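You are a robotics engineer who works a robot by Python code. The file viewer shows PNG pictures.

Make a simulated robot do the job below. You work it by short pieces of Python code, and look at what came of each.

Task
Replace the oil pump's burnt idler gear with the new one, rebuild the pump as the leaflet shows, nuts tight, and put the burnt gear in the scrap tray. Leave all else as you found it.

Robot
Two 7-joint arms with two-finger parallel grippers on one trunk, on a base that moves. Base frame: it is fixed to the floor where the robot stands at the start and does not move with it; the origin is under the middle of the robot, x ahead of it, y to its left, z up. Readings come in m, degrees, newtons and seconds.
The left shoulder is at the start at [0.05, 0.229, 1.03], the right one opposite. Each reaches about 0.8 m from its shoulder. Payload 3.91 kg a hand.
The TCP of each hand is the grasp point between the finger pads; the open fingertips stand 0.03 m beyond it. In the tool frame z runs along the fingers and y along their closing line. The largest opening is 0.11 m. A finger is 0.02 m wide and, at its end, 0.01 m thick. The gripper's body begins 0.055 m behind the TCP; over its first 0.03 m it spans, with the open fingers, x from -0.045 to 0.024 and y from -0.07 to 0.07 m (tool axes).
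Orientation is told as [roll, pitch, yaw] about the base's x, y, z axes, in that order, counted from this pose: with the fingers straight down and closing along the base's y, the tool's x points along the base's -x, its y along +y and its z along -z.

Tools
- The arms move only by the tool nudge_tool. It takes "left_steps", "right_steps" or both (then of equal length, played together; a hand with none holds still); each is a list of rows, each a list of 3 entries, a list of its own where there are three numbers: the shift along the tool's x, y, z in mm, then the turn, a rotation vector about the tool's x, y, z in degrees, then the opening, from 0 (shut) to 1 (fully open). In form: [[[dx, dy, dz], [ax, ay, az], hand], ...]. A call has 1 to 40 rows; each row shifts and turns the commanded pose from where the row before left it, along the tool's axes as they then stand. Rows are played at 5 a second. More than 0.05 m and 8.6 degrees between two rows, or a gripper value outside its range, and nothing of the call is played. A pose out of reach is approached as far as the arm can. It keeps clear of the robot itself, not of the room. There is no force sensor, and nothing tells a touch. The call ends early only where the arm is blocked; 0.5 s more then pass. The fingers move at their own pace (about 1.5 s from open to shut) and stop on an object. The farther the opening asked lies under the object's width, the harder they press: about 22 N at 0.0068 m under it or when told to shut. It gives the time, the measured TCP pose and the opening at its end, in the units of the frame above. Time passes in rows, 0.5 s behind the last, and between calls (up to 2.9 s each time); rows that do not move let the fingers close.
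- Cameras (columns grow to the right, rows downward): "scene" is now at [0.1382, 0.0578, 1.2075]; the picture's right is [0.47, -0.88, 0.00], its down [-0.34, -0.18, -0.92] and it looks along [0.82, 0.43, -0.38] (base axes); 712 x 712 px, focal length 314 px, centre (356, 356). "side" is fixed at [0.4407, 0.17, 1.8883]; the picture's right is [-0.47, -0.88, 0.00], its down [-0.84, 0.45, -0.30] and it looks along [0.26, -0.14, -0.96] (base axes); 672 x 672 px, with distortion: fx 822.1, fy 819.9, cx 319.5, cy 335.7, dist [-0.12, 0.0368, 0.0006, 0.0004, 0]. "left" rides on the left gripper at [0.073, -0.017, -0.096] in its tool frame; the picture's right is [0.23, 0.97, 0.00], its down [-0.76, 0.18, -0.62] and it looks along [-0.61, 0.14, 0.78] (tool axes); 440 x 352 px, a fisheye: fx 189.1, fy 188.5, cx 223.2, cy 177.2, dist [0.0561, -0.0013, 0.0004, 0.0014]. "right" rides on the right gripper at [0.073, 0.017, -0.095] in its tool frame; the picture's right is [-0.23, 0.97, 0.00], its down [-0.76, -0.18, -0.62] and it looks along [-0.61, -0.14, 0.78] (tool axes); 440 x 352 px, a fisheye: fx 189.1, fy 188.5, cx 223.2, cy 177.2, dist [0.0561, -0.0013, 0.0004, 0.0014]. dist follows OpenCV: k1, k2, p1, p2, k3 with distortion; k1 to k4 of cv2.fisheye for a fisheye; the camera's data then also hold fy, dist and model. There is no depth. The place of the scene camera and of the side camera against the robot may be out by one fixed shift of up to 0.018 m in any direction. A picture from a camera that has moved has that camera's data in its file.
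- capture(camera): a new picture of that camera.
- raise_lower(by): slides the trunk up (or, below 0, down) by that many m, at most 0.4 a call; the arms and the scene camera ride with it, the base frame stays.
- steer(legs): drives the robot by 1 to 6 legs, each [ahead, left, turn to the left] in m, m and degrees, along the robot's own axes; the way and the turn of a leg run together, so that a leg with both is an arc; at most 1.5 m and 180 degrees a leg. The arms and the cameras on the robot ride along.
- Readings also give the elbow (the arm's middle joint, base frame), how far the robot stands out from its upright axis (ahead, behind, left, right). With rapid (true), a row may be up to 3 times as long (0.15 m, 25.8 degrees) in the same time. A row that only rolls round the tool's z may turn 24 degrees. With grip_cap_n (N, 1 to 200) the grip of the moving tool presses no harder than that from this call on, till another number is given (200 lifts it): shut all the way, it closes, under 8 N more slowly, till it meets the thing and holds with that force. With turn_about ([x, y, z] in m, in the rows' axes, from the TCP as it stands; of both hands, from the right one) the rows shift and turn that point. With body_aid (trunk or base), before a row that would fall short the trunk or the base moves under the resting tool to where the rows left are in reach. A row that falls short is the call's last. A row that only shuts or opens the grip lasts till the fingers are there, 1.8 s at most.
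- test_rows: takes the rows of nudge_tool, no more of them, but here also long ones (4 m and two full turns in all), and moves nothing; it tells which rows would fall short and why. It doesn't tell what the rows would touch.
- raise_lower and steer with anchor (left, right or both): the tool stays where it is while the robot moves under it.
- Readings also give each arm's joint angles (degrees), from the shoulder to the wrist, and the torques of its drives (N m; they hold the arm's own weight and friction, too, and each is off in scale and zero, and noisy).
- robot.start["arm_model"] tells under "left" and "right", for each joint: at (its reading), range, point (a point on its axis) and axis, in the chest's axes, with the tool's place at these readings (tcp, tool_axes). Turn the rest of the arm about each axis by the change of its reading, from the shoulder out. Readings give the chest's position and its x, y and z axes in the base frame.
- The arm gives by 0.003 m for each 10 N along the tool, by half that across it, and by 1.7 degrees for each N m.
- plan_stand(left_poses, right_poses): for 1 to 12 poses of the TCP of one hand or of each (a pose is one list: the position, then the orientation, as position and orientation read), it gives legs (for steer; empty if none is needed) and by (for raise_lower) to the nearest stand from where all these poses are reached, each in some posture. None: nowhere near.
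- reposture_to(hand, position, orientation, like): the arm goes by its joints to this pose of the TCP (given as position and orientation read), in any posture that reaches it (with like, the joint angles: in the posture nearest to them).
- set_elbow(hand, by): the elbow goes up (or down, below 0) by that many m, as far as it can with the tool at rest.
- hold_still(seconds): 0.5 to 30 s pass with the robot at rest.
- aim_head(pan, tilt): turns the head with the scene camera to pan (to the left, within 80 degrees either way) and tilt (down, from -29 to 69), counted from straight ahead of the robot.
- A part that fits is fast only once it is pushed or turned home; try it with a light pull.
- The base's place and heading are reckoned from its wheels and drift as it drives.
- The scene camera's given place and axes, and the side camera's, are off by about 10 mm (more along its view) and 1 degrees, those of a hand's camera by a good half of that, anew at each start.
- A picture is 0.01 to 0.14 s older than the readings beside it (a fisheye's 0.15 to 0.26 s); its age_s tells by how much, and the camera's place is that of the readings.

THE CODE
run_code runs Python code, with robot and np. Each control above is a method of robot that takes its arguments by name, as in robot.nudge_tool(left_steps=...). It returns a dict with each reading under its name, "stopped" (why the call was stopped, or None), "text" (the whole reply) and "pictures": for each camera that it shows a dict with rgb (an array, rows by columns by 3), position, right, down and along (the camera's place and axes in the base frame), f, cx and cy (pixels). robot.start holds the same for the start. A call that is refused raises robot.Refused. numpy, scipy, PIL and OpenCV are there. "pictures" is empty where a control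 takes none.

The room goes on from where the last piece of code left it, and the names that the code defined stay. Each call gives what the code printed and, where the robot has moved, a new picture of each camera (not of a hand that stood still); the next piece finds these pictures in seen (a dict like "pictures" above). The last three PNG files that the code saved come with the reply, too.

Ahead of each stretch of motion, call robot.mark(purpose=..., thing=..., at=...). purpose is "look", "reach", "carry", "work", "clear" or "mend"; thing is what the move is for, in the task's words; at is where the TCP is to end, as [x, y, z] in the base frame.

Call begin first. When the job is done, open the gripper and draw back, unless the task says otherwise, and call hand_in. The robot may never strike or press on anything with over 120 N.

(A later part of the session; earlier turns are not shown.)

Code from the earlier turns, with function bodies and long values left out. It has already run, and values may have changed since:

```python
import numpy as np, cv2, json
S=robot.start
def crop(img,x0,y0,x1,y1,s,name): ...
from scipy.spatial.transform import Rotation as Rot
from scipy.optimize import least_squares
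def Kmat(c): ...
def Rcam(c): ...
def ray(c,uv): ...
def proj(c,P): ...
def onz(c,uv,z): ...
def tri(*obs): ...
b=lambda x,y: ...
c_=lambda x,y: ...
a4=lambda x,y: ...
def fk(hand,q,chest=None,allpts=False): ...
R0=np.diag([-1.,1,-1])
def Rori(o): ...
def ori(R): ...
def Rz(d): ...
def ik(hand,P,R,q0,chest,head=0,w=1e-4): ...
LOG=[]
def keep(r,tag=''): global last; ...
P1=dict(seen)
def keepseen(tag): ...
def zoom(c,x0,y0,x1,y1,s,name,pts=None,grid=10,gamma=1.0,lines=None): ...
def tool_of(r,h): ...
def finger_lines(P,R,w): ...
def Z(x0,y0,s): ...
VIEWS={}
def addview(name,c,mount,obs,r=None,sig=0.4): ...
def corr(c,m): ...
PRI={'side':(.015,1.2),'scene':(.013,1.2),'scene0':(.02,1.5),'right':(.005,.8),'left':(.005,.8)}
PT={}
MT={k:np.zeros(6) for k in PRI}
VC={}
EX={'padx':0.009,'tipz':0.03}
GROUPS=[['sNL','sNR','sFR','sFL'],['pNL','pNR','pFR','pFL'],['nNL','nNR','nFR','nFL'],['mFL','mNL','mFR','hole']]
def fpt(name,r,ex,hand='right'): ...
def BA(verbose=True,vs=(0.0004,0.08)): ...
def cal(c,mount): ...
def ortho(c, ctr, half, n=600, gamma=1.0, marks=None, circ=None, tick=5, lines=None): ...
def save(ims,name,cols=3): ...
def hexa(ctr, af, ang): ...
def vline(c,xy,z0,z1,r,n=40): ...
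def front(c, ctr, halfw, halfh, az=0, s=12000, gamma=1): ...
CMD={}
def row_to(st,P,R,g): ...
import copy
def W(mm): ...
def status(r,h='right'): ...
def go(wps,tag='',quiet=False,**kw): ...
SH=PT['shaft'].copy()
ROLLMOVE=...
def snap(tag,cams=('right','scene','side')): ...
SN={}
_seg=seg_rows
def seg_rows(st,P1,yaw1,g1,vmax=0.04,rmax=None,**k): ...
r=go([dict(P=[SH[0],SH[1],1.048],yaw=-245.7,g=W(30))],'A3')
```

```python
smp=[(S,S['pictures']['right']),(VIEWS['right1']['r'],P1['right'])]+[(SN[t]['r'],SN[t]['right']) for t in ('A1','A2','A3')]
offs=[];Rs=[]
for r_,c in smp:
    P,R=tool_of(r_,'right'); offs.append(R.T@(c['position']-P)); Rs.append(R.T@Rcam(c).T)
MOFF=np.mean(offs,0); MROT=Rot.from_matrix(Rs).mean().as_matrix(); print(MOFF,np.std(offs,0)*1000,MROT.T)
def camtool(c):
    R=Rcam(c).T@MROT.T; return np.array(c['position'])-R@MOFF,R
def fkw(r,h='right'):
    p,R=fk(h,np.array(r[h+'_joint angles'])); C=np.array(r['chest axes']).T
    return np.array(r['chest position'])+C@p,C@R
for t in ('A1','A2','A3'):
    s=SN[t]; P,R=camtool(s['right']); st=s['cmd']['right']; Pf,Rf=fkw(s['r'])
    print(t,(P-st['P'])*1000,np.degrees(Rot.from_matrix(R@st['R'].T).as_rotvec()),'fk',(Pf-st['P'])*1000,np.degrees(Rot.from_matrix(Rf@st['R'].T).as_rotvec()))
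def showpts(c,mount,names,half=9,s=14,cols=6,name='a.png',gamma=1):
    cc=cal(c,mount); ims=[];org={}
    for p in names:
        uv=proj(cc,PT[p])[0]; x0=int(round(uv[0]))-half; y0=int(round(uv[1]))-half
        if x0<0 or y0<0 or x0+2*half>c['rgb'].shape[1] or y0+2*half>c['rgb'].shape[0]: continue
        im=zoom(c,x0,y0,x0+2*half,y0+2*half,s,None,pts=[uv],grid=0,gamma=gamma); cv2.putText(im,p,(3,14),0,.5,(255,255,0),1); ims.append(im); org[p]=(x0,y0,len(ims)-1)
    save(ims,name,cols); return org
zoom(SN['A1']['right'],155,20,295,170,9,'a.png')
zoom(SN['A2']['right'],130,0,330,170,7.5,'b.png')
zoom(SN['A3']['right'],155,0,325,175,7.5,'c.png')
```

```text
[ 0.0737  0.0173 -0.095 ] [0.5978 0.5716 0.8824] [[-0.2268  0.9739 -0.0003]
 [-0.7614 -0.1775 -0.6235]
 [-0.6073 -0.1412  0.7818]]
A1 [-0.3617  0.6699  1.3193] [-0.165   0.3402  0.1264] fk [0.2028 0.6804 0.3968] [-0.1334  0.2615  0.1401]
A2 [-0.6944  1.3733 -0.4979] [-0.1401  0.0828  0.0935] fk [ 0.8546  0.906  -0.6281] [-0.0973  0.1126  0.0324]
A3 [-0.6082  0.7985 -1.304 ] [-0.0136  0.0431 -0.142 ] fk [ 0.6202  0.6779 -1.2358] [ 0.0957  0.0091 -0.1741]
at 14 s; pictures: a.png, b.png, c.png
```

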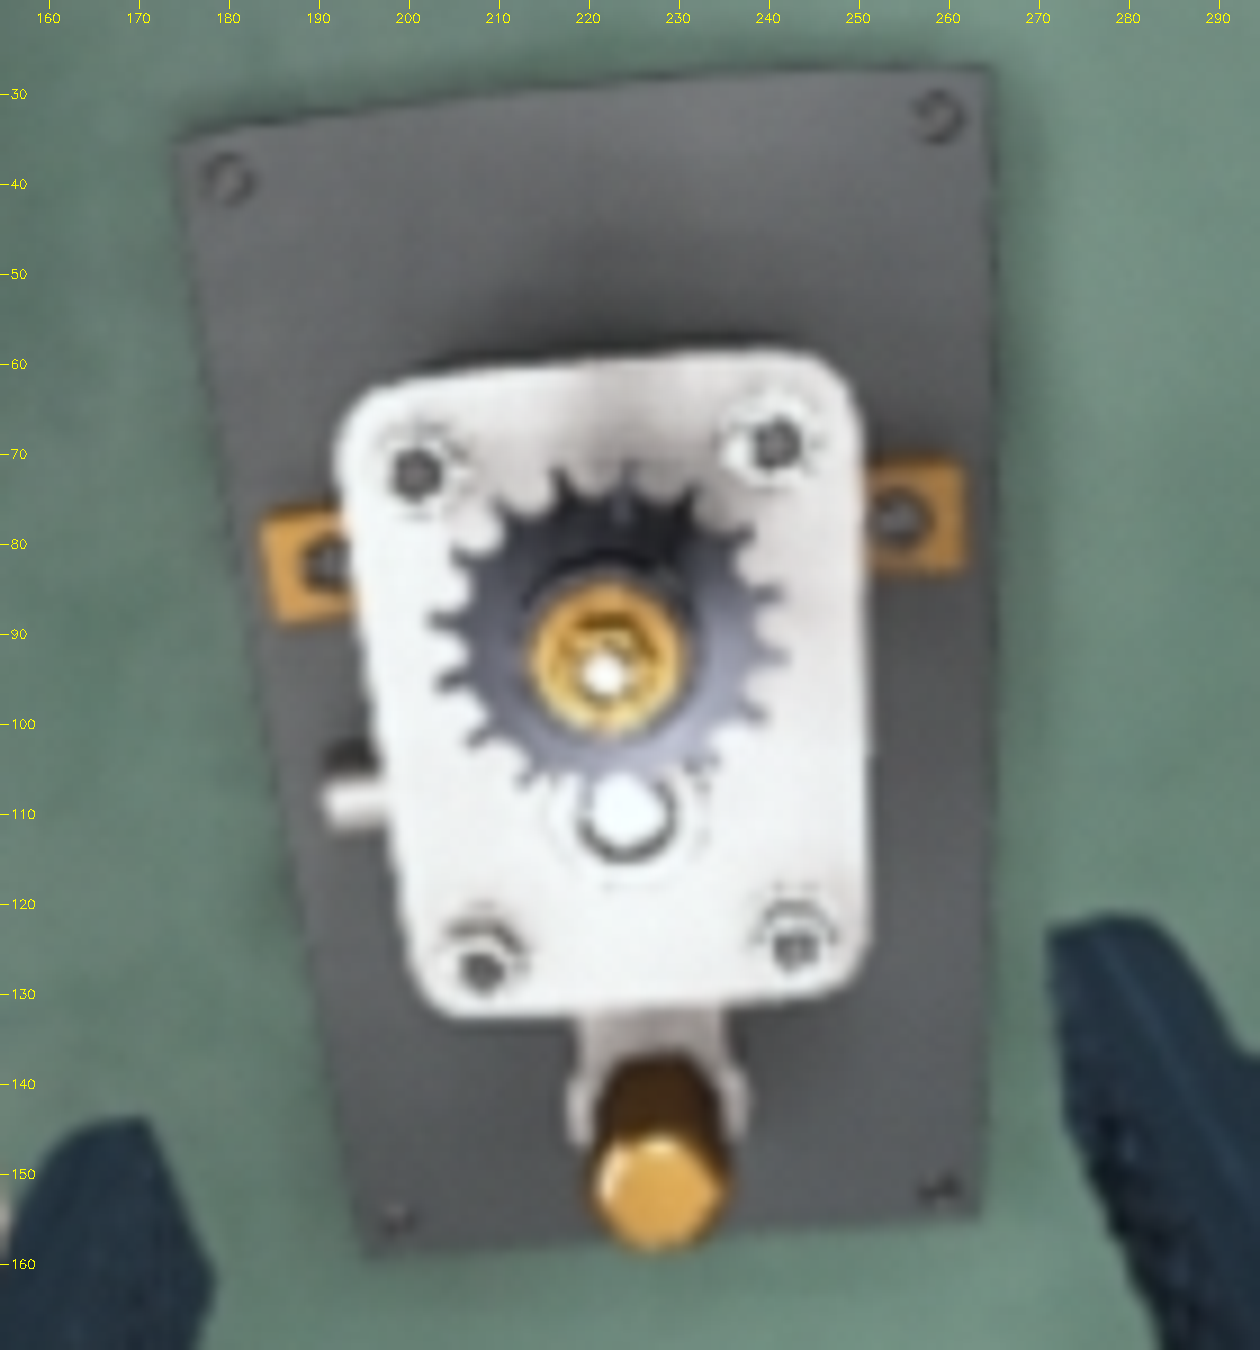

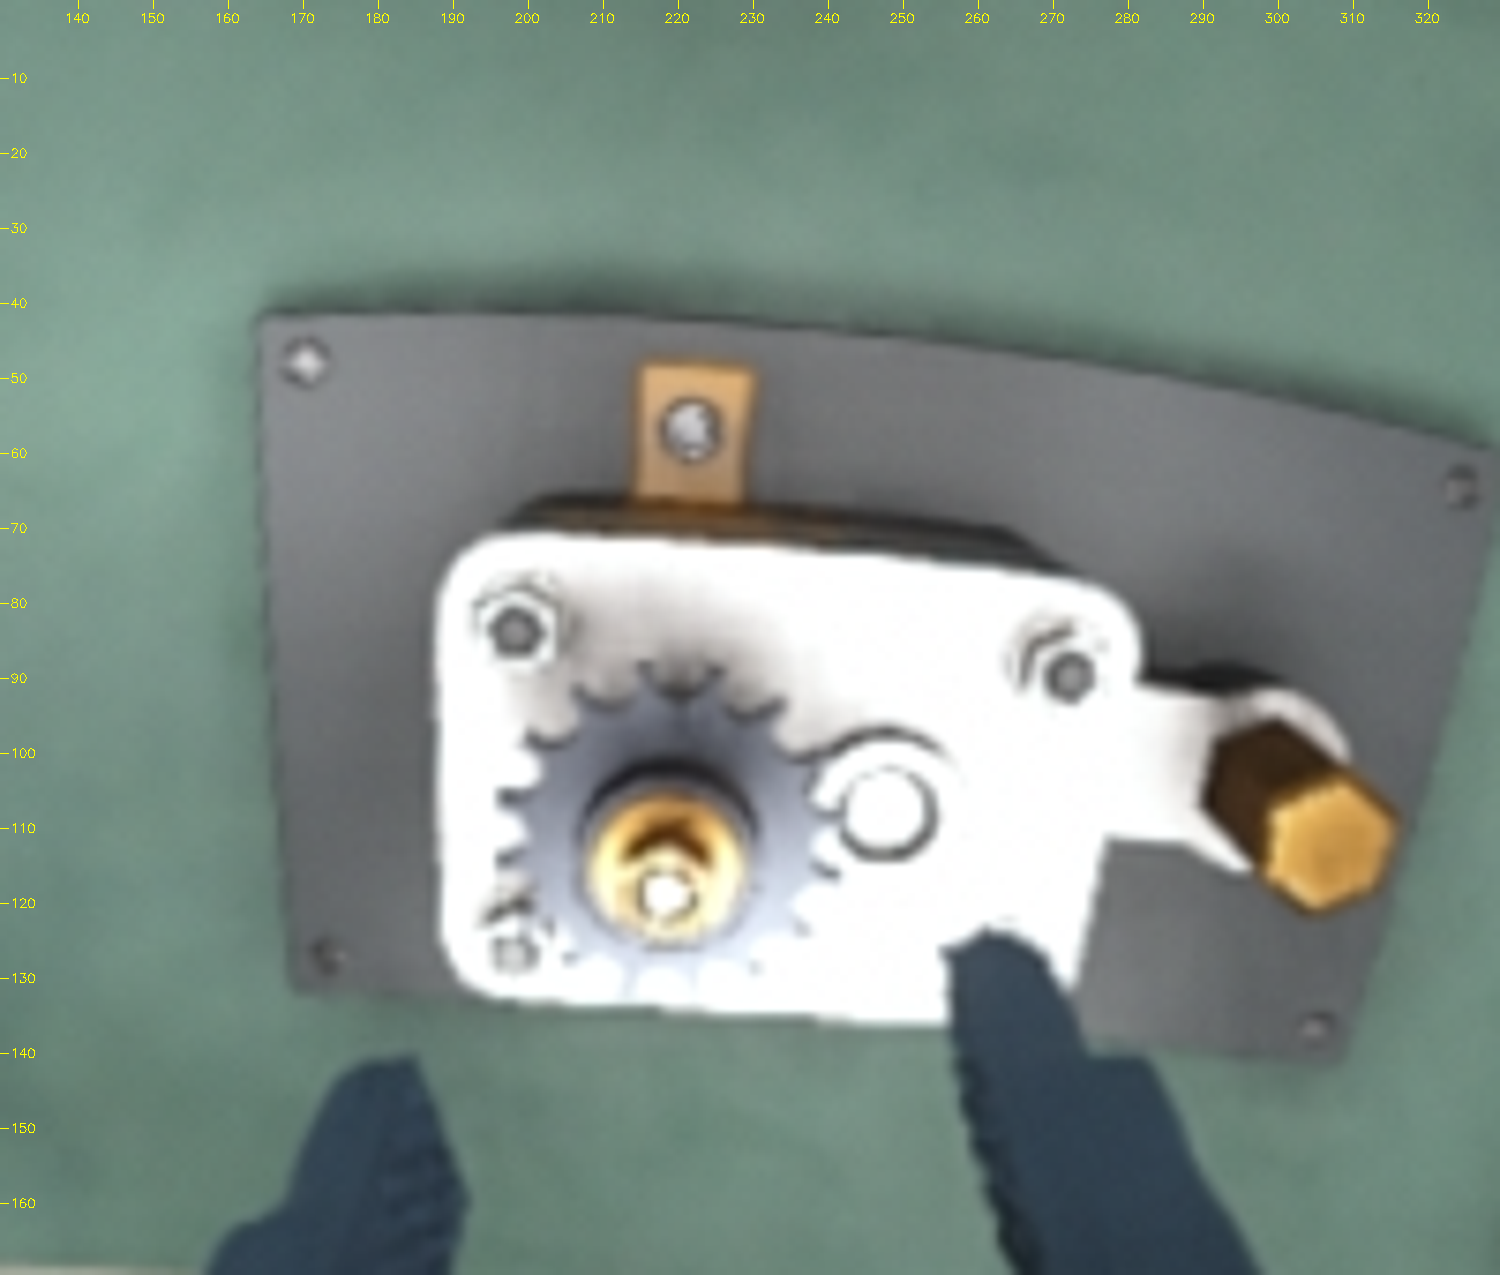

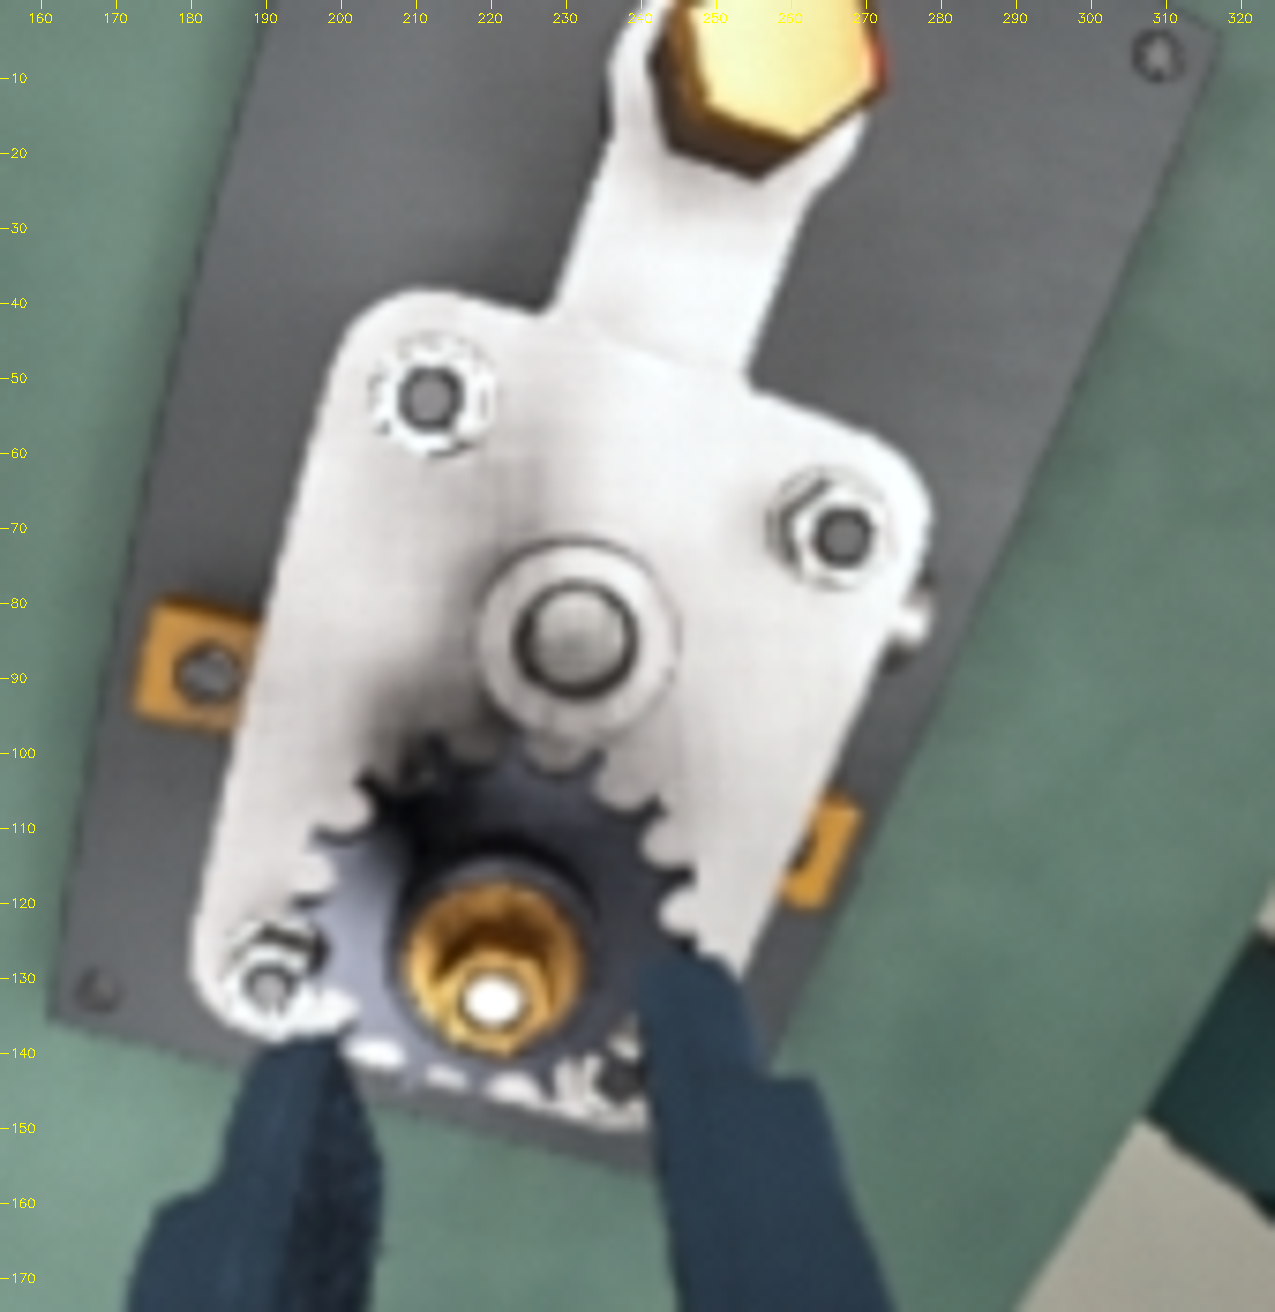

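```python
def fpt(name,r,ex,hand='right'):
    P,R=camtool(r['camR']); w=r[hand+'_gripper_width']
    return P+R@np.array([ex[0]*(1 if name[2]=='n' else -1),(w/2)*(1 if name[1]=='+' else -1),ex[1]])
def rr(s): return dict(s['r'],camR=s['right'])
for k in ('side0','scene1','right1','left1'): VIEWS[k]['r']=dict(VIEWS[k]['r'],camR=P1['right'])
z=Z(155,20,9)
addview('A1',SN['A1']['right'],'right',{'sNL':z(228,179),'sFL':z(938,116),'sNR':z(396,1220),'sFR':z(938,1187),'nNL':z(416,474),'nFL':z(775,444),'nNR':z(483,971),'nFR':z(795,947),'shaft':z(606,675),'idl':z(626,812),'cap':z(661,1193),'clampF':z(900,518),'pNL':z(171,140),'pFL':z(994,65),
 'F-n':z(148,1117),'F-f':z(216,1280),'F+n':z(1046,930),'F+f':z(1064,1118)},r=rr(SN['A1']))
z=Z(130,0,7.5)
addview('A2',SN['A2']['right'],'right',{'sFL':z(306,361),'sFR':z(1461,487),'sNL':z(328,957),'sNR':z(1317,1029),'nFL':z(516,631),'nFR':z(1070,678),'nNL':z(514,953),'shaft':z(665,895),'idl':z(886,810),'cap':z(1329,846),'clampF':z(690,430),'pFL':z(256,314),
 'F-n':z(416,1055),'F-f':z(469,1200),'F+n':z(942,949)},r=rr(SN['A2']))
z=Z(155,0,7.5)
addview('A3',SN['A3']['right'],'right',{'sNR':z(1159,56),'sFL':z(97,990),'nFR':z(431,399),'nNR':z(844,538),'nFL':z(270,986),'shaft':z(493,1000),'idl':z(576,640),'clampF':z(207,674),'F-n':z(337,1034)},r=rr(SN['A3']))
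BA(vs=(0.0002,0.04))
for k in VC: print(k,VC[k][:3]*1000,np.degrees(VC[k][3:]))
```

```text
side0 rms 0.43 {'cap': [0.3, 0.8], 'pNL': [-1.6, -0.2], 'F+n': [1.0, -0.4]}
scene1 rms 0.32 {}
right1 rms 0.47 {'mNL': [-0.1, -1.0], 'mFR': [-1.5, -0.7]}
left1 rms 0.19 {}
scene0 rms 0.37 {'mFL': [-0.8, 0.3]}
A1 rms 1.06 {'sNL': [-1.1, 0.9], 'sFL': [-1.0, -0.9], 'sNR': [2.7, 1.4], 'sFR': [2.5, -0.3], 'nNL': [-0.2, 0.9], 'nNR': [1.1, 1.1], 'nFR': [1.3, 0.4], 'shaft': [0.2, 1.1], 'idl': [0.9, 0.4], 'cap': [1.8, 0.7], 'pNL': [-0.8, 0.6], 'pFL': [-1.8, -1.3], 'F-n': [-0.1, -1.2], 'F-f': [-0.0, -1.1]}
A2 rms 0.35 {'F+n': [-0.9, 0.4]}
A3 rms 0.45 {'F-n': [0.8, -1.3]}
side [-3.7574 -9.29   14.5588] [-1.3237  0.0485  0.4946]
scene [  7.5155 -16.5538  15.9948] [-1.3217 -0.0008 -0.1478]
scene0 [ 13.1648 -17.092   17.3017] [-0.9099 -0.5098  0.2112]
right [ 0.6583  8.1183 -3.9438] [-0.1911  0.282  -0.6995]
left [-2.5223  2.0545  5.2203] [0.0666 0.5855 0.5451]
cap [0.7308 0.1256 0.9402] [0.5042 0.4559 1.222 ]
clamp [0.6877 0.2529 0.8885] [0.5405 0.4189 1.4994]
clampF [0.7991 0.2412 0.8886] [0.4453 0.4517 2.2417]
gear [ 0.6675 -0.1229  0.9233] [1.0946 1.334  1.5617]
hole [ 0.6744 -0.0542  0.8796] [0.9487 1.038  1.4939]
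idl [0.7397 0.2109 0.9526] [0.3117 0.292  1.3388]
mFL [ 0.7163 -0.0185  0.8795] [0.8982 0.9258 1.4944]
mFR [ 0.6761 -0.4322  0.8795] [1.8528 2.5578 1.4967]
mNL [ 0.5699 -0.0041  0.8795] [0.9402 0.9785 1.497 ]
nFL [0.7735 0.2688 0.9587] [0.2944 0.3235 1.0094]
nFR [0.7644 0.1827 0.9588] [0.318  0.2893 1.01  ]
nNL [0.7187 0.2748 0.9587] [0.328  0.334  1.0036]
nNR [0.7098 0.1882 0.9587] [0.3458 0.2943 1.0071]
pFL [0.8307 0.3284 0.8713] [0.6228 0.6359 1.5169]
pFR [0.8044 0.0638 0.8713] [0.8174 0.7345 1.5165]
pNL [0.6756 0.345  0.8713] [0.6043 0.7378 1.51  ]
pNR [0.6484 0.0788 0.8714] [0.7262 0.6724 1.5118]
sFL [0.8194 0.3189 0.8732] [0.5    0.583  1.3757]
sFR [0.7943 0.0752 0.8733] [0.6116 0.6318 1.3724]
sNL [0.684  0.3335 0.8732] [0.4849 0.5715 1.3628]
sNR [0.6589 0.0887 0.8733] [0.5844 0.5735 1.3581]
shaft [0.7435 0.2459 0.9988] [0.2469 0.2719 0.9502]
[0.0092 0.0301]
right1 [-0.0077  0.0046 -0.0159] [ 0.0604 -0.0684  0.2665]
left1 [-0.0039  0.0032  0.0074] [0.0002 0.0014 0.0013]
A1 [-0.0601  0.0761  0.1209] [-0.1126  0.0494 -0.0983]
A2 [ 0.0203 -0.2201 -0.1684] [ 0.0605  0.0147 -0.0145]
A3 [0.0482 0.1299 0.0499] [-0.0346 -0.0038 -0.0019]
at 14 s; pictures: none, as the robot has not moved
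```

```python
r1=robot.capture(camera='right'); c1=r1['pictures']['right']; print(r1['text'])
c0=SN['A3']['right']
print(c0['position'],c0['right'],c0['age_s'],'|',c1['position'],c1['right'],c1['age_s'])
def shift(a,b,box):
    x0,y0,x1,y1=box; A=cv2.cvtColor(a['rgb'],cv2.COLOR_RGB2GRAY).astype(np.float32)[y0:y1,x0:x1];B=cv2.cvtColor(b['rgb'],cv2.COLOR_RGB2GRAY).astype(np.float32)[y0:y1,x0:x1]
    w=np.eye(2,3,dtype=np.float32); cc,w=cv2.findTransformECC(A,B,w,cv2.MOTION_EUCLIDEAN,(3,100,1e-6)); return np.degrees(np.arctan2(w[1,0],w[0,0])),w[:,2]
print(shift(c0,c1,(170,10,300,120)), shift(c0,seen['right'],(170,10,300,120)))
r2=robot.capture(camera='right'); c2=r2['pictures']['right']; print(r2.get('time_s'),shift(c1,c2,(170,10,300,120)),c2['position'])
```

```text
taken
[0.7566 0.1708 1.1417] [-0.9814 -0.1917  0.0011] 0.213 | [0.7566 0.1708 1.1417] [-0.9814 -0.1917  0.0011] 0.213
(np.float32(0.0007835399), array([ 0.0028, -0.0027], dtype=float32)) (np.float32(-0.00027640615), array([ 0.0042, -0.0003], dtype=float32))
None (np.float32(-0.0059854607), array([-0.0067,  0.0041], dtype=float32)) [0.7566 0.1708 1.1417]
at 14 s; pictures: none, as the robot has not moved
```

```python
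r=keep(robot.hold_still(seconds=0.5),'hold'); status(r); s=snap('A3b'); c1=s['right']
print(shift(c0,c1,(170,10,300,120)),c1['position'],c1['right'])
P,R=camtool(c1); st=CMD['right']; print((P-st['P'])*1000,np.degrees(Rot.from_matrix(R@st['R'].T).as_rotvec()))
for t in ('A1','A2','A3','A3b'): print(t,SN[t]['right']['age_s'],SN[t]['scene']['age_s'],SN[t]['scene']['position'])
```

```text
t14.2 r P[0.7414 0.2455 1.0478] err_mm[-1.4  1.2 -0.2] err_deg[ 0.1  0.  -0. ] w30.0 q[ 142   -3 -130   86  -29   68  116]
(np.float32(-0.5493447), array([-0.2485,  0.8611], dtype=float32)) [0.7567 0.1709 1.1419] [-0.9811 -0.1932  0.0009]
[-0.6028  0.8634 -1.117 ] [-0.0213  0.0314 -0.0541]
A1 0.219 0.021 [0.4538 0.2144 1.238 ]
A2 0.225 0.027 [0.4537 0.2144 1.2375]
A3 0.213 0.049 [0.4537 0.2144 1.2373]
A3b 0.224 0.027 [0.4537 0.2144 1.2374]
at 14 s; pictures: scene, side
```

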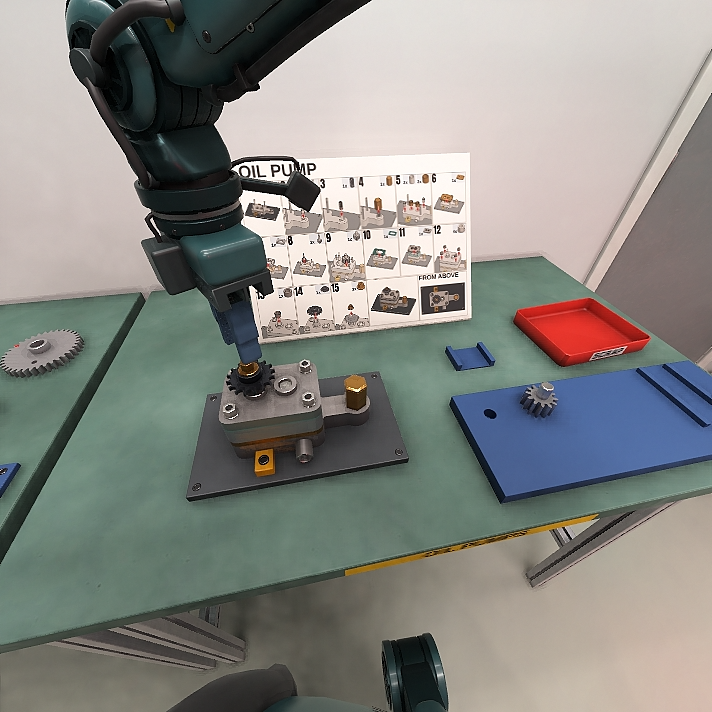

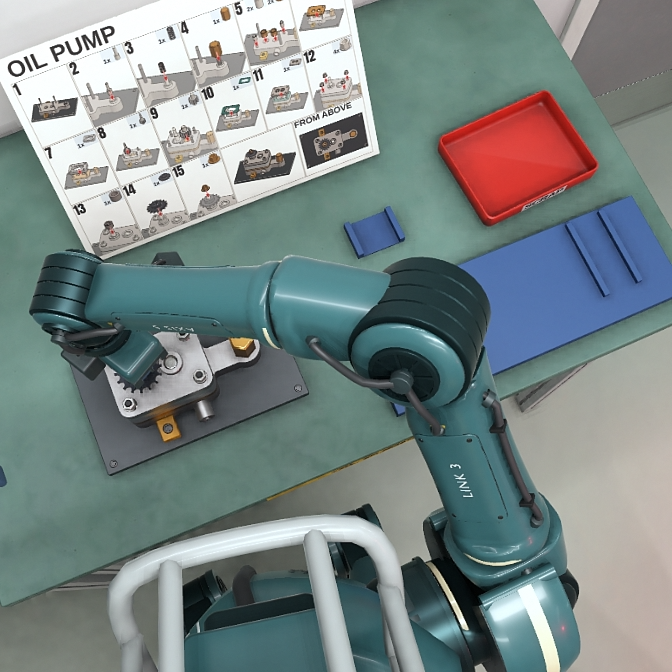

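```python
def track(a,b,uv,h=7):
    A=cv2.cvtColor(a['rgb'],cv2.COLOR_RGB2GRAY);B=cv2.cvtColor(b['rgb'],cv2.COLOR_RGB2GRAY)
    p,st,er=cv2.calcOpticalFlowPyrLK(A,B,np.array([[uv]],np.float32),None,winSize=(2*h+1,2*h+1),maxLevel=0,criteria=(3,100,1e-4)); return tuple(p[0,0].astype(float))
addview('A3b',SN['A3b']['right'],'right',{p:(track(c0,c1,uv) if p[0]!='F' else uv) for p,uv in VIEWS['A3']['obs'].items()},r=rr(SN['A3b']))
VIEWS['A3']['old']=True; A3v=VIEWS.pop('A3'); VC.pop('A3')
VIEWS['A1']['lag']=(np.array([0.0105,0.05,-0.082])/85,-1); VIEWS['A2']['lag']=(np.array([0,0.007,-0.05])/80,-1)
def lagcam(c,lag,deg):
    P,R=camtool(c); Q=Rz(-lag[1]*deg); d=dict(c)
    d['position']=P+Q@(np.array(c['position'])-P)-lag[0]*deg
    d['right'],d['down'],d['along']=Rcam(c)@Q.T; return d
LAG={}
def BA(verbose=True,vs=(0.0002,0.04),extra=None):
    names=sorted({p for v in VIEWS.values() for p in v['obs'] if p[0]!='F'})
    names=[p for p in names if sum(p in v['obs'] for v in VIEWS.values())>=2]
    for p in names:
        if p not in PT: PT[p]=tri(*[(corr(v['c'],MT[v['mount']]),v['obs'][p]) for v in VIEWS.values() if p in v['obs']])[0]
    mk=list(MT); vk=[k for k,v in VIEWS.items() if v['mount'] in('right','left')]; lk=[k for k in vk if 'lag' in VIEWS[k]]
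    x0=np.r_[np.concatenate([MT[k] for k in mk]),np.concatenate([VC.get(k,np.zeros(6)) for k in vk]),np.concatenate([PT[p] for p in names]),EX['padx'],EX['tipz'],[LAG.get(k,0.6)/1000 for k in lk]]
    def un(x):
        i=0;M={};V={};Q={}
        for k in mk: M[k]=x[i:i+6];i+=6
        for k in vk: V[k]=x[i:i+6];i+=6
        for p in names: Q[p]=x[i:i+3];i+=3
        return M,V,Q,x[i:i+2],dict(zip(lk,x[i+2:]*1000))
    def res(x,rep=False):
        M,V,Q,ex,L=un(x); out=[]
        for k,v in VIEWS.items():
            c=corr(lagcam(v['c'],v['lag'],L[k]) if k in L else v['c'],M[v['mount']]+V.get(k,0))
            ps=[p for p in v['obs'] if p in Q]; fs=[p for p in v['obs'] if p[0]=='F']
            e=[]
            if ps: e.append(proj(c,np.array([Q[p] for p in ps]))-np.array([v['obs'][p] for p in ps]))
            if fs: e.append(proj(corr(v['c'],M[v['mount']]),np.array([fpt(p,v['r'],ex) for p in fs]))-np.array([v['obs'][p] for p in fs]))
            e=np.vstack(e)
            if rep: print(k,'rms %.2f'%np.sqrt((e**2).mean()),{p:np.round(q,1).tolist() for p,q in zip(ps+fs,e) if np.abs(q).max()>0.7})
            out.append(e.ravel()/v['sig'])
        for k in mk: out.append(M[k][:3]/PRI[k][0]); out.append(M[k][3:]/np.radians(PRI[k][1]))
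        for k in vk: f=3 if k in L else 1; out.append(V[k][:3]/vs[0]/f); out.append(V[k][3:]/np.radians(vs[1])/f)
        for k in lk: out.append([(L[k]-0.7)/0.7])
        for g in GROUPS:
            zs=np.array([Q[p][2] for p in g if p in Q]); out.append((zs-zs.mean())/0.0002)
        out.append([(ex[0]-.009)/.001,(ex[1]-.03)/.0007])
        if extra: out.append(extra(Q))
        return np.concatenate(out)
    s=least_squares(res,x0,loss='soft_l1',f_scale=2,x_scale=1e-3)
    M,V,Q,ex,L=un(s.x); MT.update(M); VC.update(V); PT.update(Q); EX['padx'],EX['tipz']=ex; LAG.update(L)
    sd=np.sqrt(np.diag(np.linalg.inv(s.jac.T@s.jac))); _,_,SQ,_,_=un(sd)
    if verbose:
        res(s.x,True)
        for k in mk: print(k,M[k][:3]*1000,np.degrees(M[k][3:]))
        for p in names: print(p,Q[p],np.round(SQ[p]*1000,1))
        print(ex,L,'studs',[round(1000*np.linalg.norm(Q[a]-Q[b]),1) for a,b in [('nNL','nNR'),('nFL','nFR'),('nNL','nFL'),('nNR','nFR')]])
BA()
def showfing(s,name,box=(215,325,285,400),sc=14):
    P,R=camtool(s['right']); c=cal(s['scene'],'scene')
    return zoom(c,*box,sc,name,lines=[proj(c,l) for l in finger_lines(P,R,s['r']['right_gripper_width'])],gamma=.7)
showfing(SN['A3b'],'a.png',(215,315,290,390)); showfing(SN['A2'],'b.png',(185,285,290,360)); showfing(SN['A1'],'c.png',(195,255,270,330))
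```

```text
side0 rms 0.21 {}
scene1 rms 0.23 {}
right1 rms 0.27 {'F-f': [0.2, 0.9]}
left1 rms 0.20 {}
scene0 rms 0.36 {'mFL': [-0.8, 0.2], 'sNL': [0.1, 0.8]}
A1 rms 0.20 {}
A2 rms 0.29 {'F-f': [0.3, -0.7], 'F+n': [-0.9, -0.1]}
A3b rms 0.44 {'sFL': [-0.4, 1.1], 'F-n': [0.7, -0.6]}
side [-4.6357 -9.7066 20.3032] [-1.3116  0.048   0.348 ]
scene [  8.1481 -15.4114  17.0547] [-0.9387 -0.0949 -0.2713]
scene0 [ 15.7426 -18.3822  21.8893] [-0.8799 -0.5884  0.0086]
right [ 1.4719  7.9287 -3.7552] [-0.1927 -0.0853 -0.3452]
left [-5.5691  1.2455  4.9537] [0.1048 0.7057 0.2298]
cap [0.7313 0.1253 0.9426] [0.5 0.4 1.2]
clamp [0.6876 0.2517 0.8916] [0.5 0.4 1.5]
clampF [0.7985 0.2411 0.8908] [0.5 0.5 2.2]
gear [ 0.668  -0.1203  0.9275] [1.  1.2 1.5]
hole [ 0.6746 -0.0522  0.8842] [0.9 0.9 1.4]
idl [0.7396 0.2102 0.9559] [0.3 0.3 1.3]
mFL [ 0.7161 -0.0169  0.8841] [0.8 0.8 1.4]
mFR [ 0.6775 -0.4267  0.8841] [1.7 2.2 1.4]
mNL [ 0.5712 -0.0027  0.8841] [0.8 0.9 1.4]
nFL [0.7727 0.2678 0.9611] [0.3 0.4 1. ]
nFR [0.7642 0.1824 0.9612] [0.3 0.3 1. ]
nNL [0.718  0.2734 0.9612] [0.4 0.4 1. ]
nNR [0.7099 0.1876 0.9612] [0.3 0.3 1. ]
pFL [0.8285 0.3271 0.8762] [0.6 0.6 1.4]
pFR [0.8032 0.0648 0.8762] [0.8 0.7 1.4]
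pNL [0.674  0.3415 0.8763] [0.6 0.7 1.4]
pNR [0.6486 0.0792 0.8762] [0.7 0.6 1.4]
sFL [0.8178 0.3178 0.8768] [0.5 0.6 1.3]
sFR [0.7943 0.0758 0.8768] [0.6 0.6 1.3]
sNL [0.6832 0.3311 0.8768] [0.5 0.6 1.3]
sNR [0.6597 0.0887 0.8768] [0.5 0.5 1.3]
shaft [0.743  0.245  1.0008] [0.3 0.3 0.9]
[0.0092 0.0301] {'A1': np.float64(2.6118405580341353), 'A2': np.float64(1.0768683253886657)} studs [np.float64(86.2), np.float64(85.9), np.float64(54.9), np.float64(54.6)]
at 14 s; pictures: a.png, b.png, c.png
```

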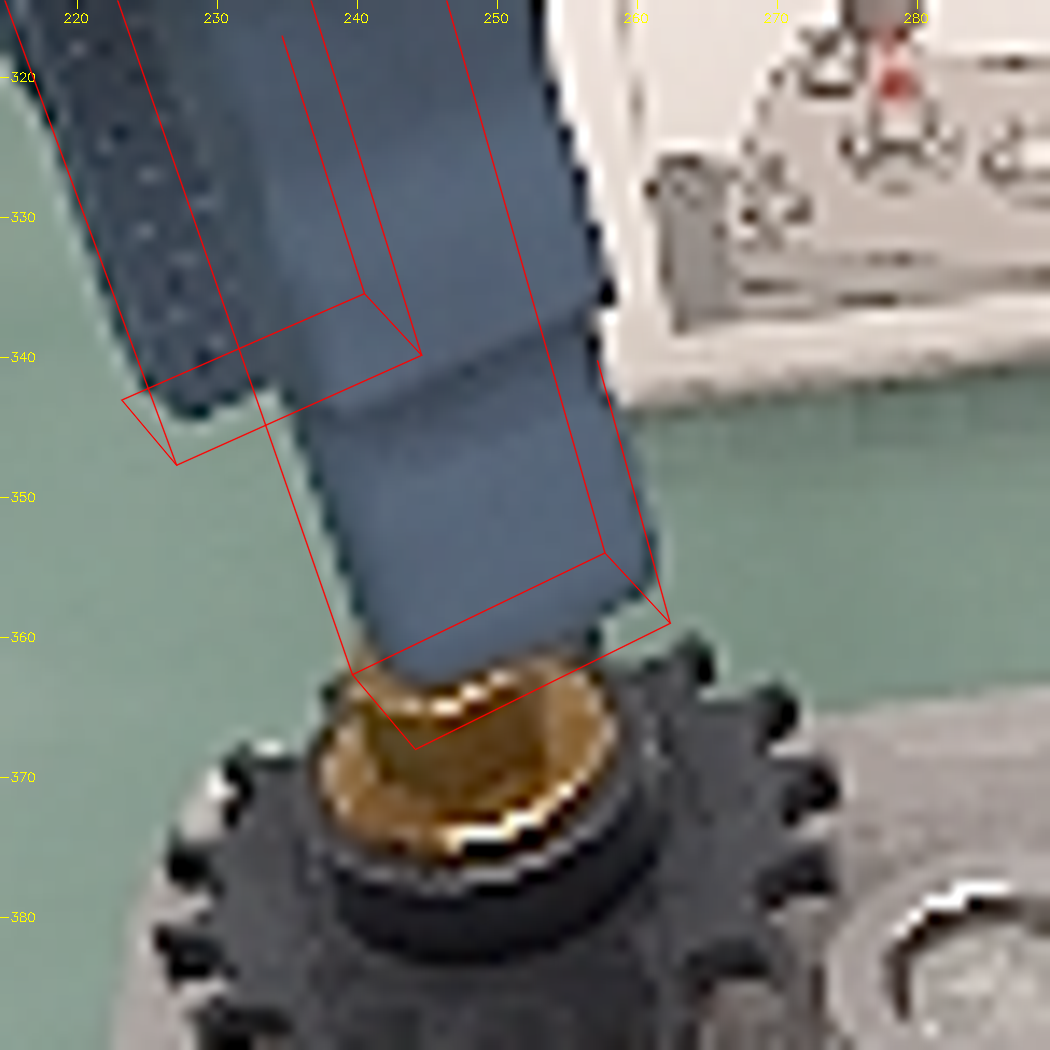

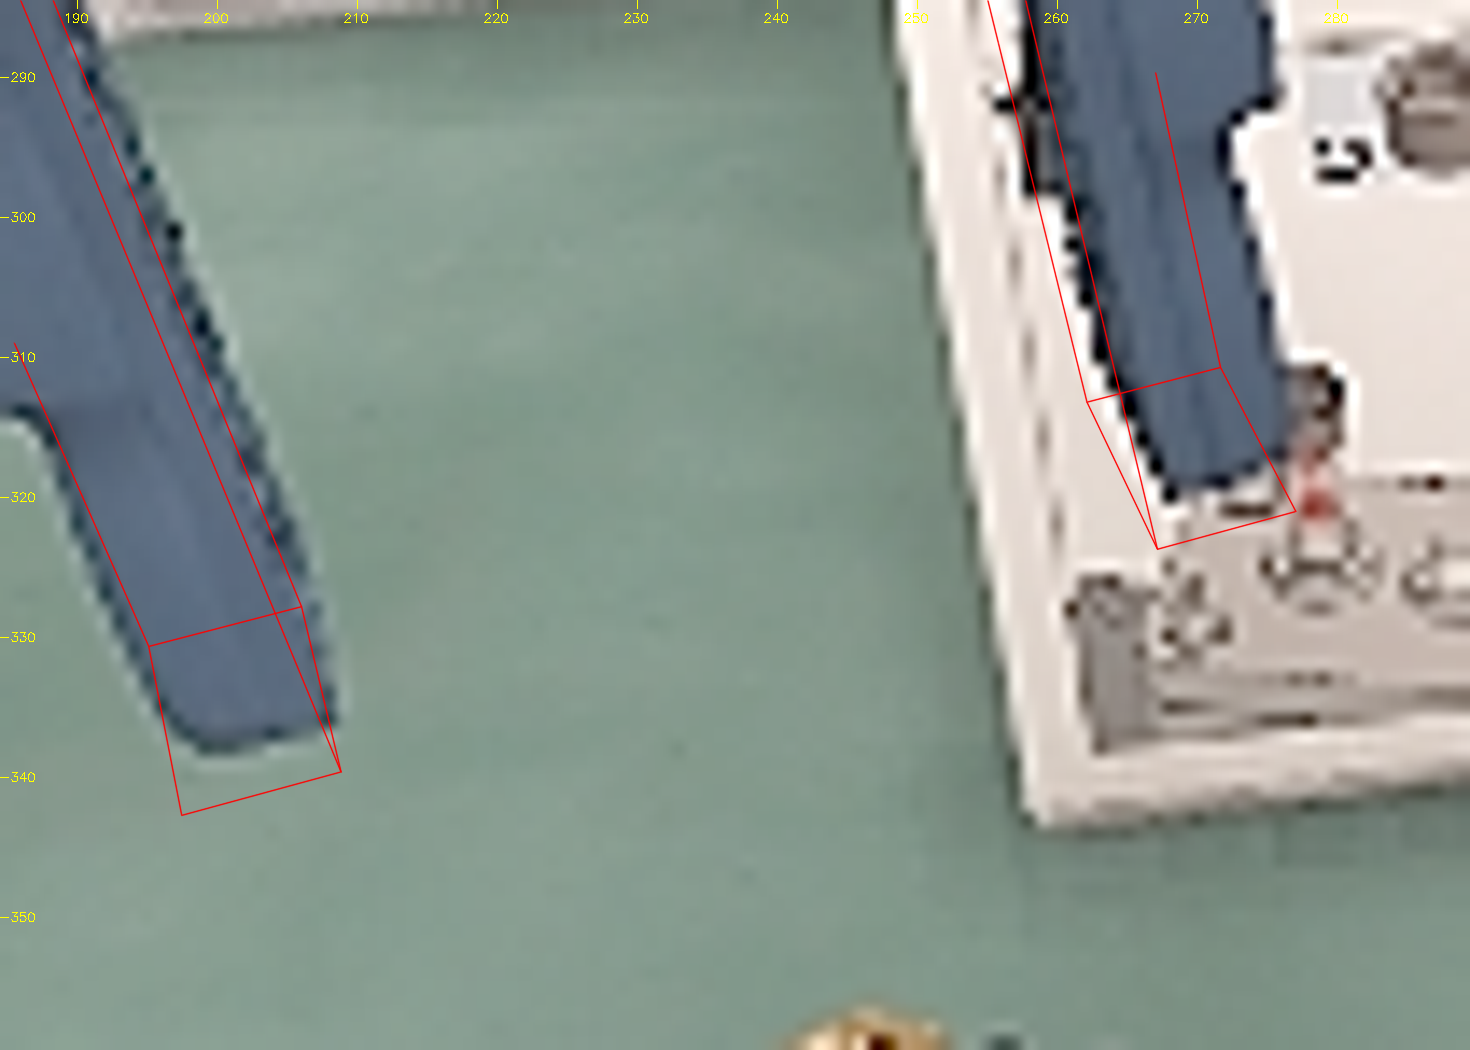

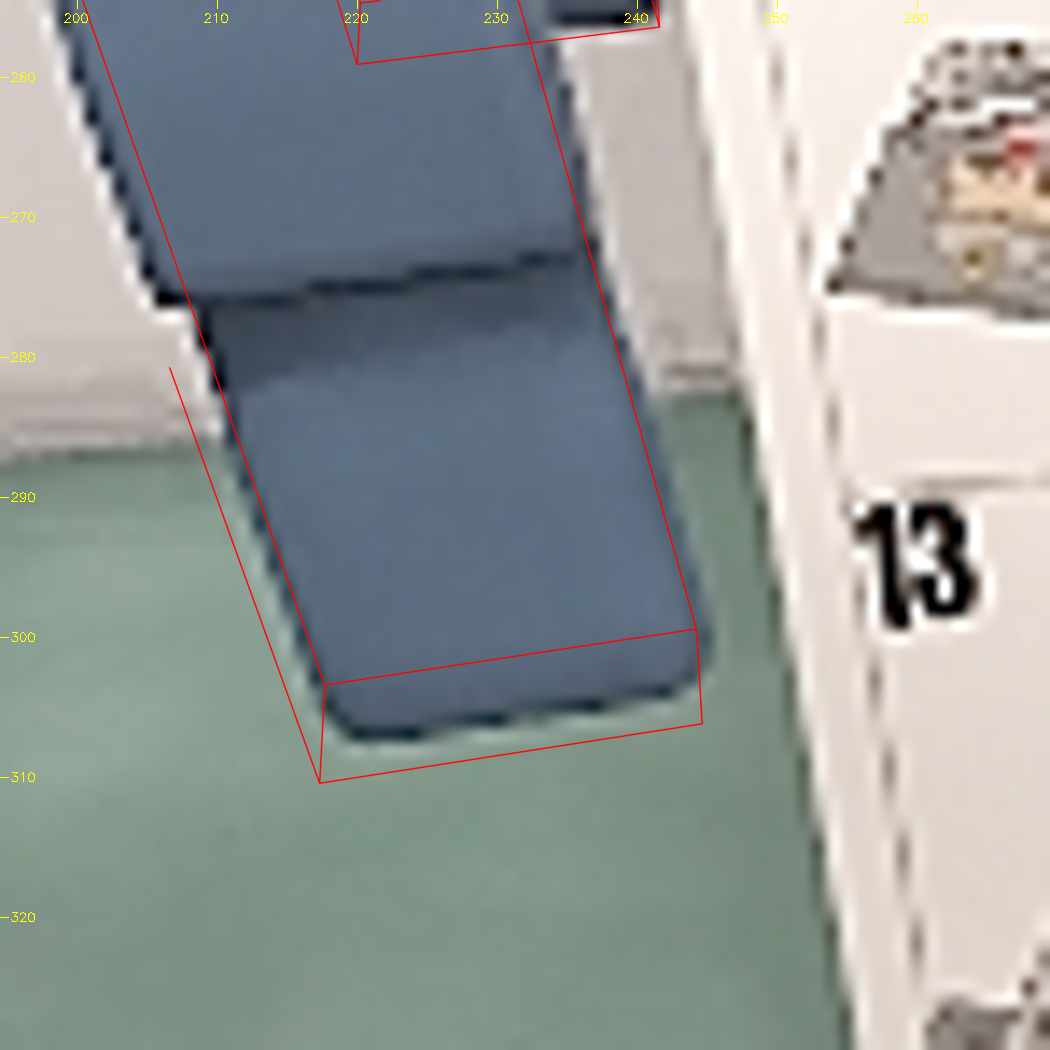

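```python
z=Z(185,285,14); addview('scA2',SN['A2']['scene'],'scene',{'F-f':z(338,724),'F+f':z(1168,502)},r=rr(SN['A2']))
z=Z(215,315,14); addview('scA3',SN['A3b']['scene'],'scene',{'F-f':z(185,421)},r=rr(SN['A3b']))
BA()
```

```text
side0 rms 0.28 {'F-n': [-0.8, 0.5]}
scene1 rms 0.34 {'pNL': [0.7, 0.2], 'F+n': [0.4, -0.7], 'F+f': [0.3, -1.1]}
right1 rms 0.29 {'F-f': [0.1, 0.8]}
left1 rms 0.20 {}
scene0 rms 0.38 {'mFL': [-0.9, 0.1], 'sNL': [0.1, 0.9]}
A1 rms 0.22 {'pFL': [-0.8, -0.1]}
A2 rms 0.28 {'F-f': [0.2, -0.8], 'F+n': [-0.9, 0.0]}
A3b rms 0.38 {'sFL': [-0.1, 1.0], 'F-n': [0.8, -0.5]}
scA2 rms 1.17 {'F-f': [0.3, 1.3], 'F+f': [-1.1, 1.6]}
scA3 rms 0.88 {'F-f': [0.3, 1.2]}
side [ -3.9065 -11.3511  13.6578] [-1.4213  0.0973  0.224 ]
scene [  8.9688 -15.7791  15.3175] [-1.237  -0.1276 -0.4265]
scene0 [ 16.0256 -16.9811  16.1068] [-0.9837 -0.7571 -0.0005]
right [ 1.5085  8.2377 -3.6791] [-0.0578 -0.0723 -0.4428]
left [-3.5772  0.6777  3.2839] [0.1639 0.8969 0.2426]
cap [0.7312 0.1246 0.9397] [0.5 0.4 1.2]
clamp [0.6867 0.2521 0.8881] [0.5 0.4 1.5]
clampF [0.7989 0.2416 0.8875] [0.5 0.5 2.3]
gear [ 0.6677 -0.1235  0.9246] [1.  1.2 1.5]
hole [ 0.6741 -0.0548  0.8809] [0.9 0.9 1.5]
idl [0.7394 0.2103 0.9534] [0.3 0.3 1.3]
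mFL [ 0.7159 -0.019   0.8808] [0.9 0.9 1.5]
mFR [ 0.6777 -0.433   0.8808] [1.8 2.3 1.5]
mNL [ 0.5696 -0.0052  0.8808] [0.9 0.9 1.5]
nFL [0.7726 0.2685 0.9586] [0.3 0.4 1. ]
nFR [0.7642 0.1823 0.9587] [0.3 0.3 1. ]
nNL [0.7175 0.2741 0.9587] [0.4 0.3 1. ]
nNR [0.7094 0.1875 0.9587] [0.3 0.3 1. ]
pFL [0.8289 0.3287 0.8722] [0.7 0.6 1.4]
pFR [0.8038 0.0636 0.8722] [0.8 0.7 1.4]
pNL [0.6728 0.343  0.8723] [0.6 0.7 1.4]
pNR [0.6477 0.0778 0.8723] [0.7 0.6 1.4]
sFL [0.8181 0.3193 0.8728] [0.5 0.6 1.3]
sFR [0.7948 0.0747 0.8728] [0.6 0.6 1.3]
sNL [0.6822 0.3325 0.8729] [0.5 0.6 1.3]
sNR [0.6589 0.0874 0.8729] [0.5 0.5 1.3]
shaft [0.7427 0.2455 0.9989] [0.3 0.3 0.9]
[0.0091 0.0301] {'A1': np.float64(2.612430700305037), 'A2': np.float64(1.0892447152523077)} studs [np.float64(87.0), np.float64(86.7), np.float64(55.4), np.float64(55.1)]
at 14 s; pictures: none, as the robot has not moved
```

```python
import inspect
def corr(c,m):
    R=Rcam(c); d=dict(c); d['position']=np.array(c['position'])+R.T@m[:3]
    R2=(R.T@Rot.from_rotvec(m[3:6]).as_matrix()).T
    d['right'],d['down'],d['along']=R2
    if len(m)>6:
        d['f']=c['f']*(1+m[6]); d['fy']=c.get('fy',c['f'])*(1+m[6]); d['cx']=c['cx']+m[7]*c['f']; d['cy']=c['cy']+m[8]*c['f']
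    return d
for k in MT: MT[k]=np.r_[MT[k][:6],0,0,0]
def BA(verbose=True,vs=(0.0002,0.04),extra=None,fs_=1e-4,pp=0.002,tz=0.0007,short=False):
    names=sorted({p for v in VIEWS.values() for p in v['obs'] if p[0]!='F'})
    names=[p for p in names if sum(p in v['obs'] for v in VIEWS.values())>=2]
    for p in names:
        if p not in PT: PT[p]=tri(*[(corr(v['c'],MT[v['mount']]),v['obs'][p]) for v in VIEWS.values() if p in v['obs']])[0]
    mk=list(MT); vk=[k for k,v in VIEWS.items() if v['mount'] in('right','left')]; lk=[k for k in vk if 'lag' in VIEWS[k]]
    x0=np.r_[np.concatenate([MT[k] for k in mk]),np.concatenate([VC.get(k,np.zeros(6)) for k in vk]),np.concatenate([PT[p] for p in names]),EX['padx'],EX['tipz'],[LAG.get(k,0.6)/1000 for k in lk]]
    def un(x):
        i=0;M={};V={};Q={}
        for k in mk: M[k]=x[i:i+9];i+=9
        for k in vk: V[k]=x[i:i+6];i+=6
        for p in names: Q[p]=x[i:i+3];i+=3
        return M,V,Q,x[i:i+2],dict(zip(lk,x[i+2:]*1000))
    def res(x,rep=False):
        M,V,Q,ex,L=un(x); out=[]
        for k,v in VIEWS.items():
            c=corr(lagcam(v['c'],v['lag'],L[k]) if k in L else v['c'],M[v['mount']]+np.r_[V.get(k,np.zeros(6)),0,0,0])
            ps=[p for p in v['obs'] if p in Q]; fs=[p for p in v['obs'] if p[0]=='F']
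            e=[]
            if ps: e.append(proj(c,np.array([Q[p] for p in ps]))-np.array([v['obs'][p] for p in ps]))
            if fs: e.append(proj(corr(v['c'],M[v['mount']]),np.array([fpt(p,v['r'],ex) for p in fs]))-np.array([v['obs'][p] for p in fs]))
            if not e: continue
            e=np.vstack(e)
            if rep: print(k,'rms %.2f'%np.sqrt((e**2).mean()),{p:np.round(q,1).tolist() for p,q in zip(ps+fs,e) if np.abs(q).max()>0.7})
            out.append(e.ravel()/v['sig'])
        for k in mk: out+= [M[k][:3]/PRI[k][0],M[k][3:6]/np.radians(PRI[k][1]),[M[k][6]/fs_],M[k][7:]/pp]
        for k in vk: f=3 if k in L else 1; out.append(V[k][:3]/vs[0]/f); out.append(V[k][3:]/np.radians(vs[1])/f)
        for k in lk: out.append([(L[k]-1)/1.5])
        for g in GROUPS:
            zs=np.array([Q[p][2] for p in g if p in Q]); out.append((zs-zs.mean())/0.0002)
        out.append([(ex[0]-.009)/.001,(ex[1]-.03)/tz])
        if extra: out.append(extra(Q))
        return np.concatenate(out)
    s=least_squares(res,x0,loss='soft_l1',f_scale=2,x_scale=1e-3)
    M,V,Q,ex,L=un(s.x); MT.update(M); VC.update(V); PT.update(Q); EX['padx'],EX['tipz']=ex; LAG.update(L)
    sd=np.sqrt(np.diag(np.linalg.inv(s.jac.T@s.jac))); _,_,SQ,_,_=un(sd)
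    if verbose:
        if not short: res(s.x,True)
        for k in mk: print(k,M[k][:3]*1000,np.degrees(M[k][3:6]),M[k][6:])
        for p in names:
            if not short or p in('shaft','nNL','hole'): print(p,Q[p],np.round(SQ[p]*1000,1))
        print('cost',round(s.cost,1),ex,L,'studs',[round(1000*float(np.linalg.norm(Q[a]-Q[b])),1) for a,b in [('nNL','nNR'),('nFL','nFR'),('nNL','nFL'),('nNR','nFR')]])
BA(short=True); BA(tz=0.004,short=True); BA(fs_=0.02,pp=0.01,short=True)
```

```text
side [ -4.3849 -11.8814  16.0344] [-1.4787  0.0932  0.2197] [-0.     -0.0001  0.0003]
scene [  9.3718 -16.0003  15.9168] [-0.8022 -0.1701 -0.4196] [ 0.      0.0008 -0.0091]
scene0 [ 16.3485 -16.6125  17.5522] [-0.967  -0.7709  0.0141] [ 0.     -0.0002 -0.0001]
right [ 1.3955  8.1389 -3.3414] [-0.0144 -0.0642 -0.4256] [-0.     -0.0003 -0.0008]
left [-4.0538  0.4485  4.092 ] [0.1676 0.8796 0.2418] [ 0.     -0.0003  0.0001]
hole [ 0.6743 -0.0542  0.8806] [0.9 0.9 1.4]
nNL [0.7176 0.274  0.9584] [0.4 0.3 1. ]
shaft [0.7427 0.2455 0.9986] [0.3 0.3 0.9]
cost 79.8 [0.0091 0.0301] {'A1': np.float64(2.6472877361639644), 'A2': np.float64(1.1120226800592976)} studs [86.8, 86.6, 55.4, 55.0]
side [ -4.3884 -11.5735  16.9992] [-1.4793  0.0943  0.2206] [-0.     -0.0001  0.0003]
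scene [  9.3623 -15.2223  16.6172] [-0.8074 -0.1683 -0.4195] [ 0.      0.0008 -0.0091]
scene0 [ 16.3409 -15.6778  17.92  ] [-0.9715 -0.7711  0.0168] [ 0.     -0.0002 -0.0001]
right [ 1.3986  7.4797 -2.5138] [-0.0134 -0.0655 -0.4254] [-0.     -0.0004 -0.0008]
left [-4.0659 -0.1426  4.8281] [0.1728 0.8908 0.2483] [ 0.     -0.0003  0.0001]
hole [ 0.6743 -0.0542  0.8795] [0.9 0.9 3.1]
nNL [0.7175 0.274  0.9573] [0.4 0.3 2.9]
shaft [0.7427 0.2455 0.9976] [0.3 0.3 2.8]
cost 79.8 [0.0091 0.0311] {'A1': np.float64(2.646946472888424), 'A2': np.float64(1.1117545889173441)} studs [86.8, 86.6, 55.4, 55.0]
side [ -4.2753 -12.4031  15.0408] [-1.6692  0.1134  0.2479] [0.0041 0.001  0.0029]
scene [ 10.0305 -16.093   13.6259] [-0.6184 -0.0398 -0.3954] [ 0.0091  0.006  -0.0137]
scene0 [ 14.9395 -17.0264  13.8448] [-0.8437 -0.9201  0.0514] [ 0.0084 -0.0057 -0.0032]
right [ 1.2104  7.9204 -2.6948] [-0.2328 -0.116  -0.4196] [-0.0017 -0.0023  0.0023]
left [-1.9961  1.2602  2.1874] [0.2521 0.1854 0.1656] [ 0.0142 -0.0029  0.0032]
hole [ 0.6745 -0.0532  0.8803] [1.  1.3 1.5]
nNL [0.7177 0.274  0.9581] [0.4 0.4 1. ]
shaft [0.7428 0.2455 0.9983] [0.3 0.3 0.9]
cost 67.0 [0.0091 0.0301] {'A1': np.float64(2.5755686166360836), 'A2': np.float64(1.0467127282452093)} studs [86.6, 86.4, 55.2, 54.9]
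at 14 s; pictures: none, as the robot has not moved
```

```python
BA(verbose=False)
def act(tag=None):
    s=snap(tag or 'tmp',('right',) if tag is None else ('right','scene','side')); P,R=camtool(s['right']); st=CMD['right']
    e=P-st['P']; print('   actual',np.round(P,4),'err',np.round(e*1000,2),np.round(np.degrees(Rot.from_matrix(R@st['R'].T).as_rotvec()),2)); return s,P,R
HOLD=lambda n=2:dict(n=n)
ERR=np.array([-0.0006,0.0008,-0.0008])
SH=PT['shaft'].copy()
r=go([dict(P=np.array([SH[0],SH[1],1.0208])-ERR,g=W(22),n=4),HOLD(2)],'B1'); s,P,R=act('B1')
def handview(s,name=None,box=(180,85,265,185),sc=9,pts=None,gamma=.8,fing=True):
    c=cal(s['right'],'right'); P,R=camtool(s['right'])
    L=[proj(c,l) for l in finger_lines(P,R,s['r']['right_gripper_width'])] if fing else None
    return zoom(c,*box,sc,name,lines=L,pts=None if pts is None else proj(c,pts),gamma=gamma)
handview(s,'a.png',pts=[SH],sc=11); showfing(s,'b.png',(215,335,290,410))
```

```text
t15.4 r P[0.7436 0.2442 1.0218] err_mm[ 0.3 -0.5  0.2] err_deg[ 0.1  0.  -0.1] w22.0 q[ 140   -4 -132   88  -30   64  117]
   actual [0.7429 0.2455 1.0208] err [-0.41  0.83 -0.84] [-0.05  0.12 -0.04]
at 15 s; pictures: scene, right, side, a.png, b.png
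```

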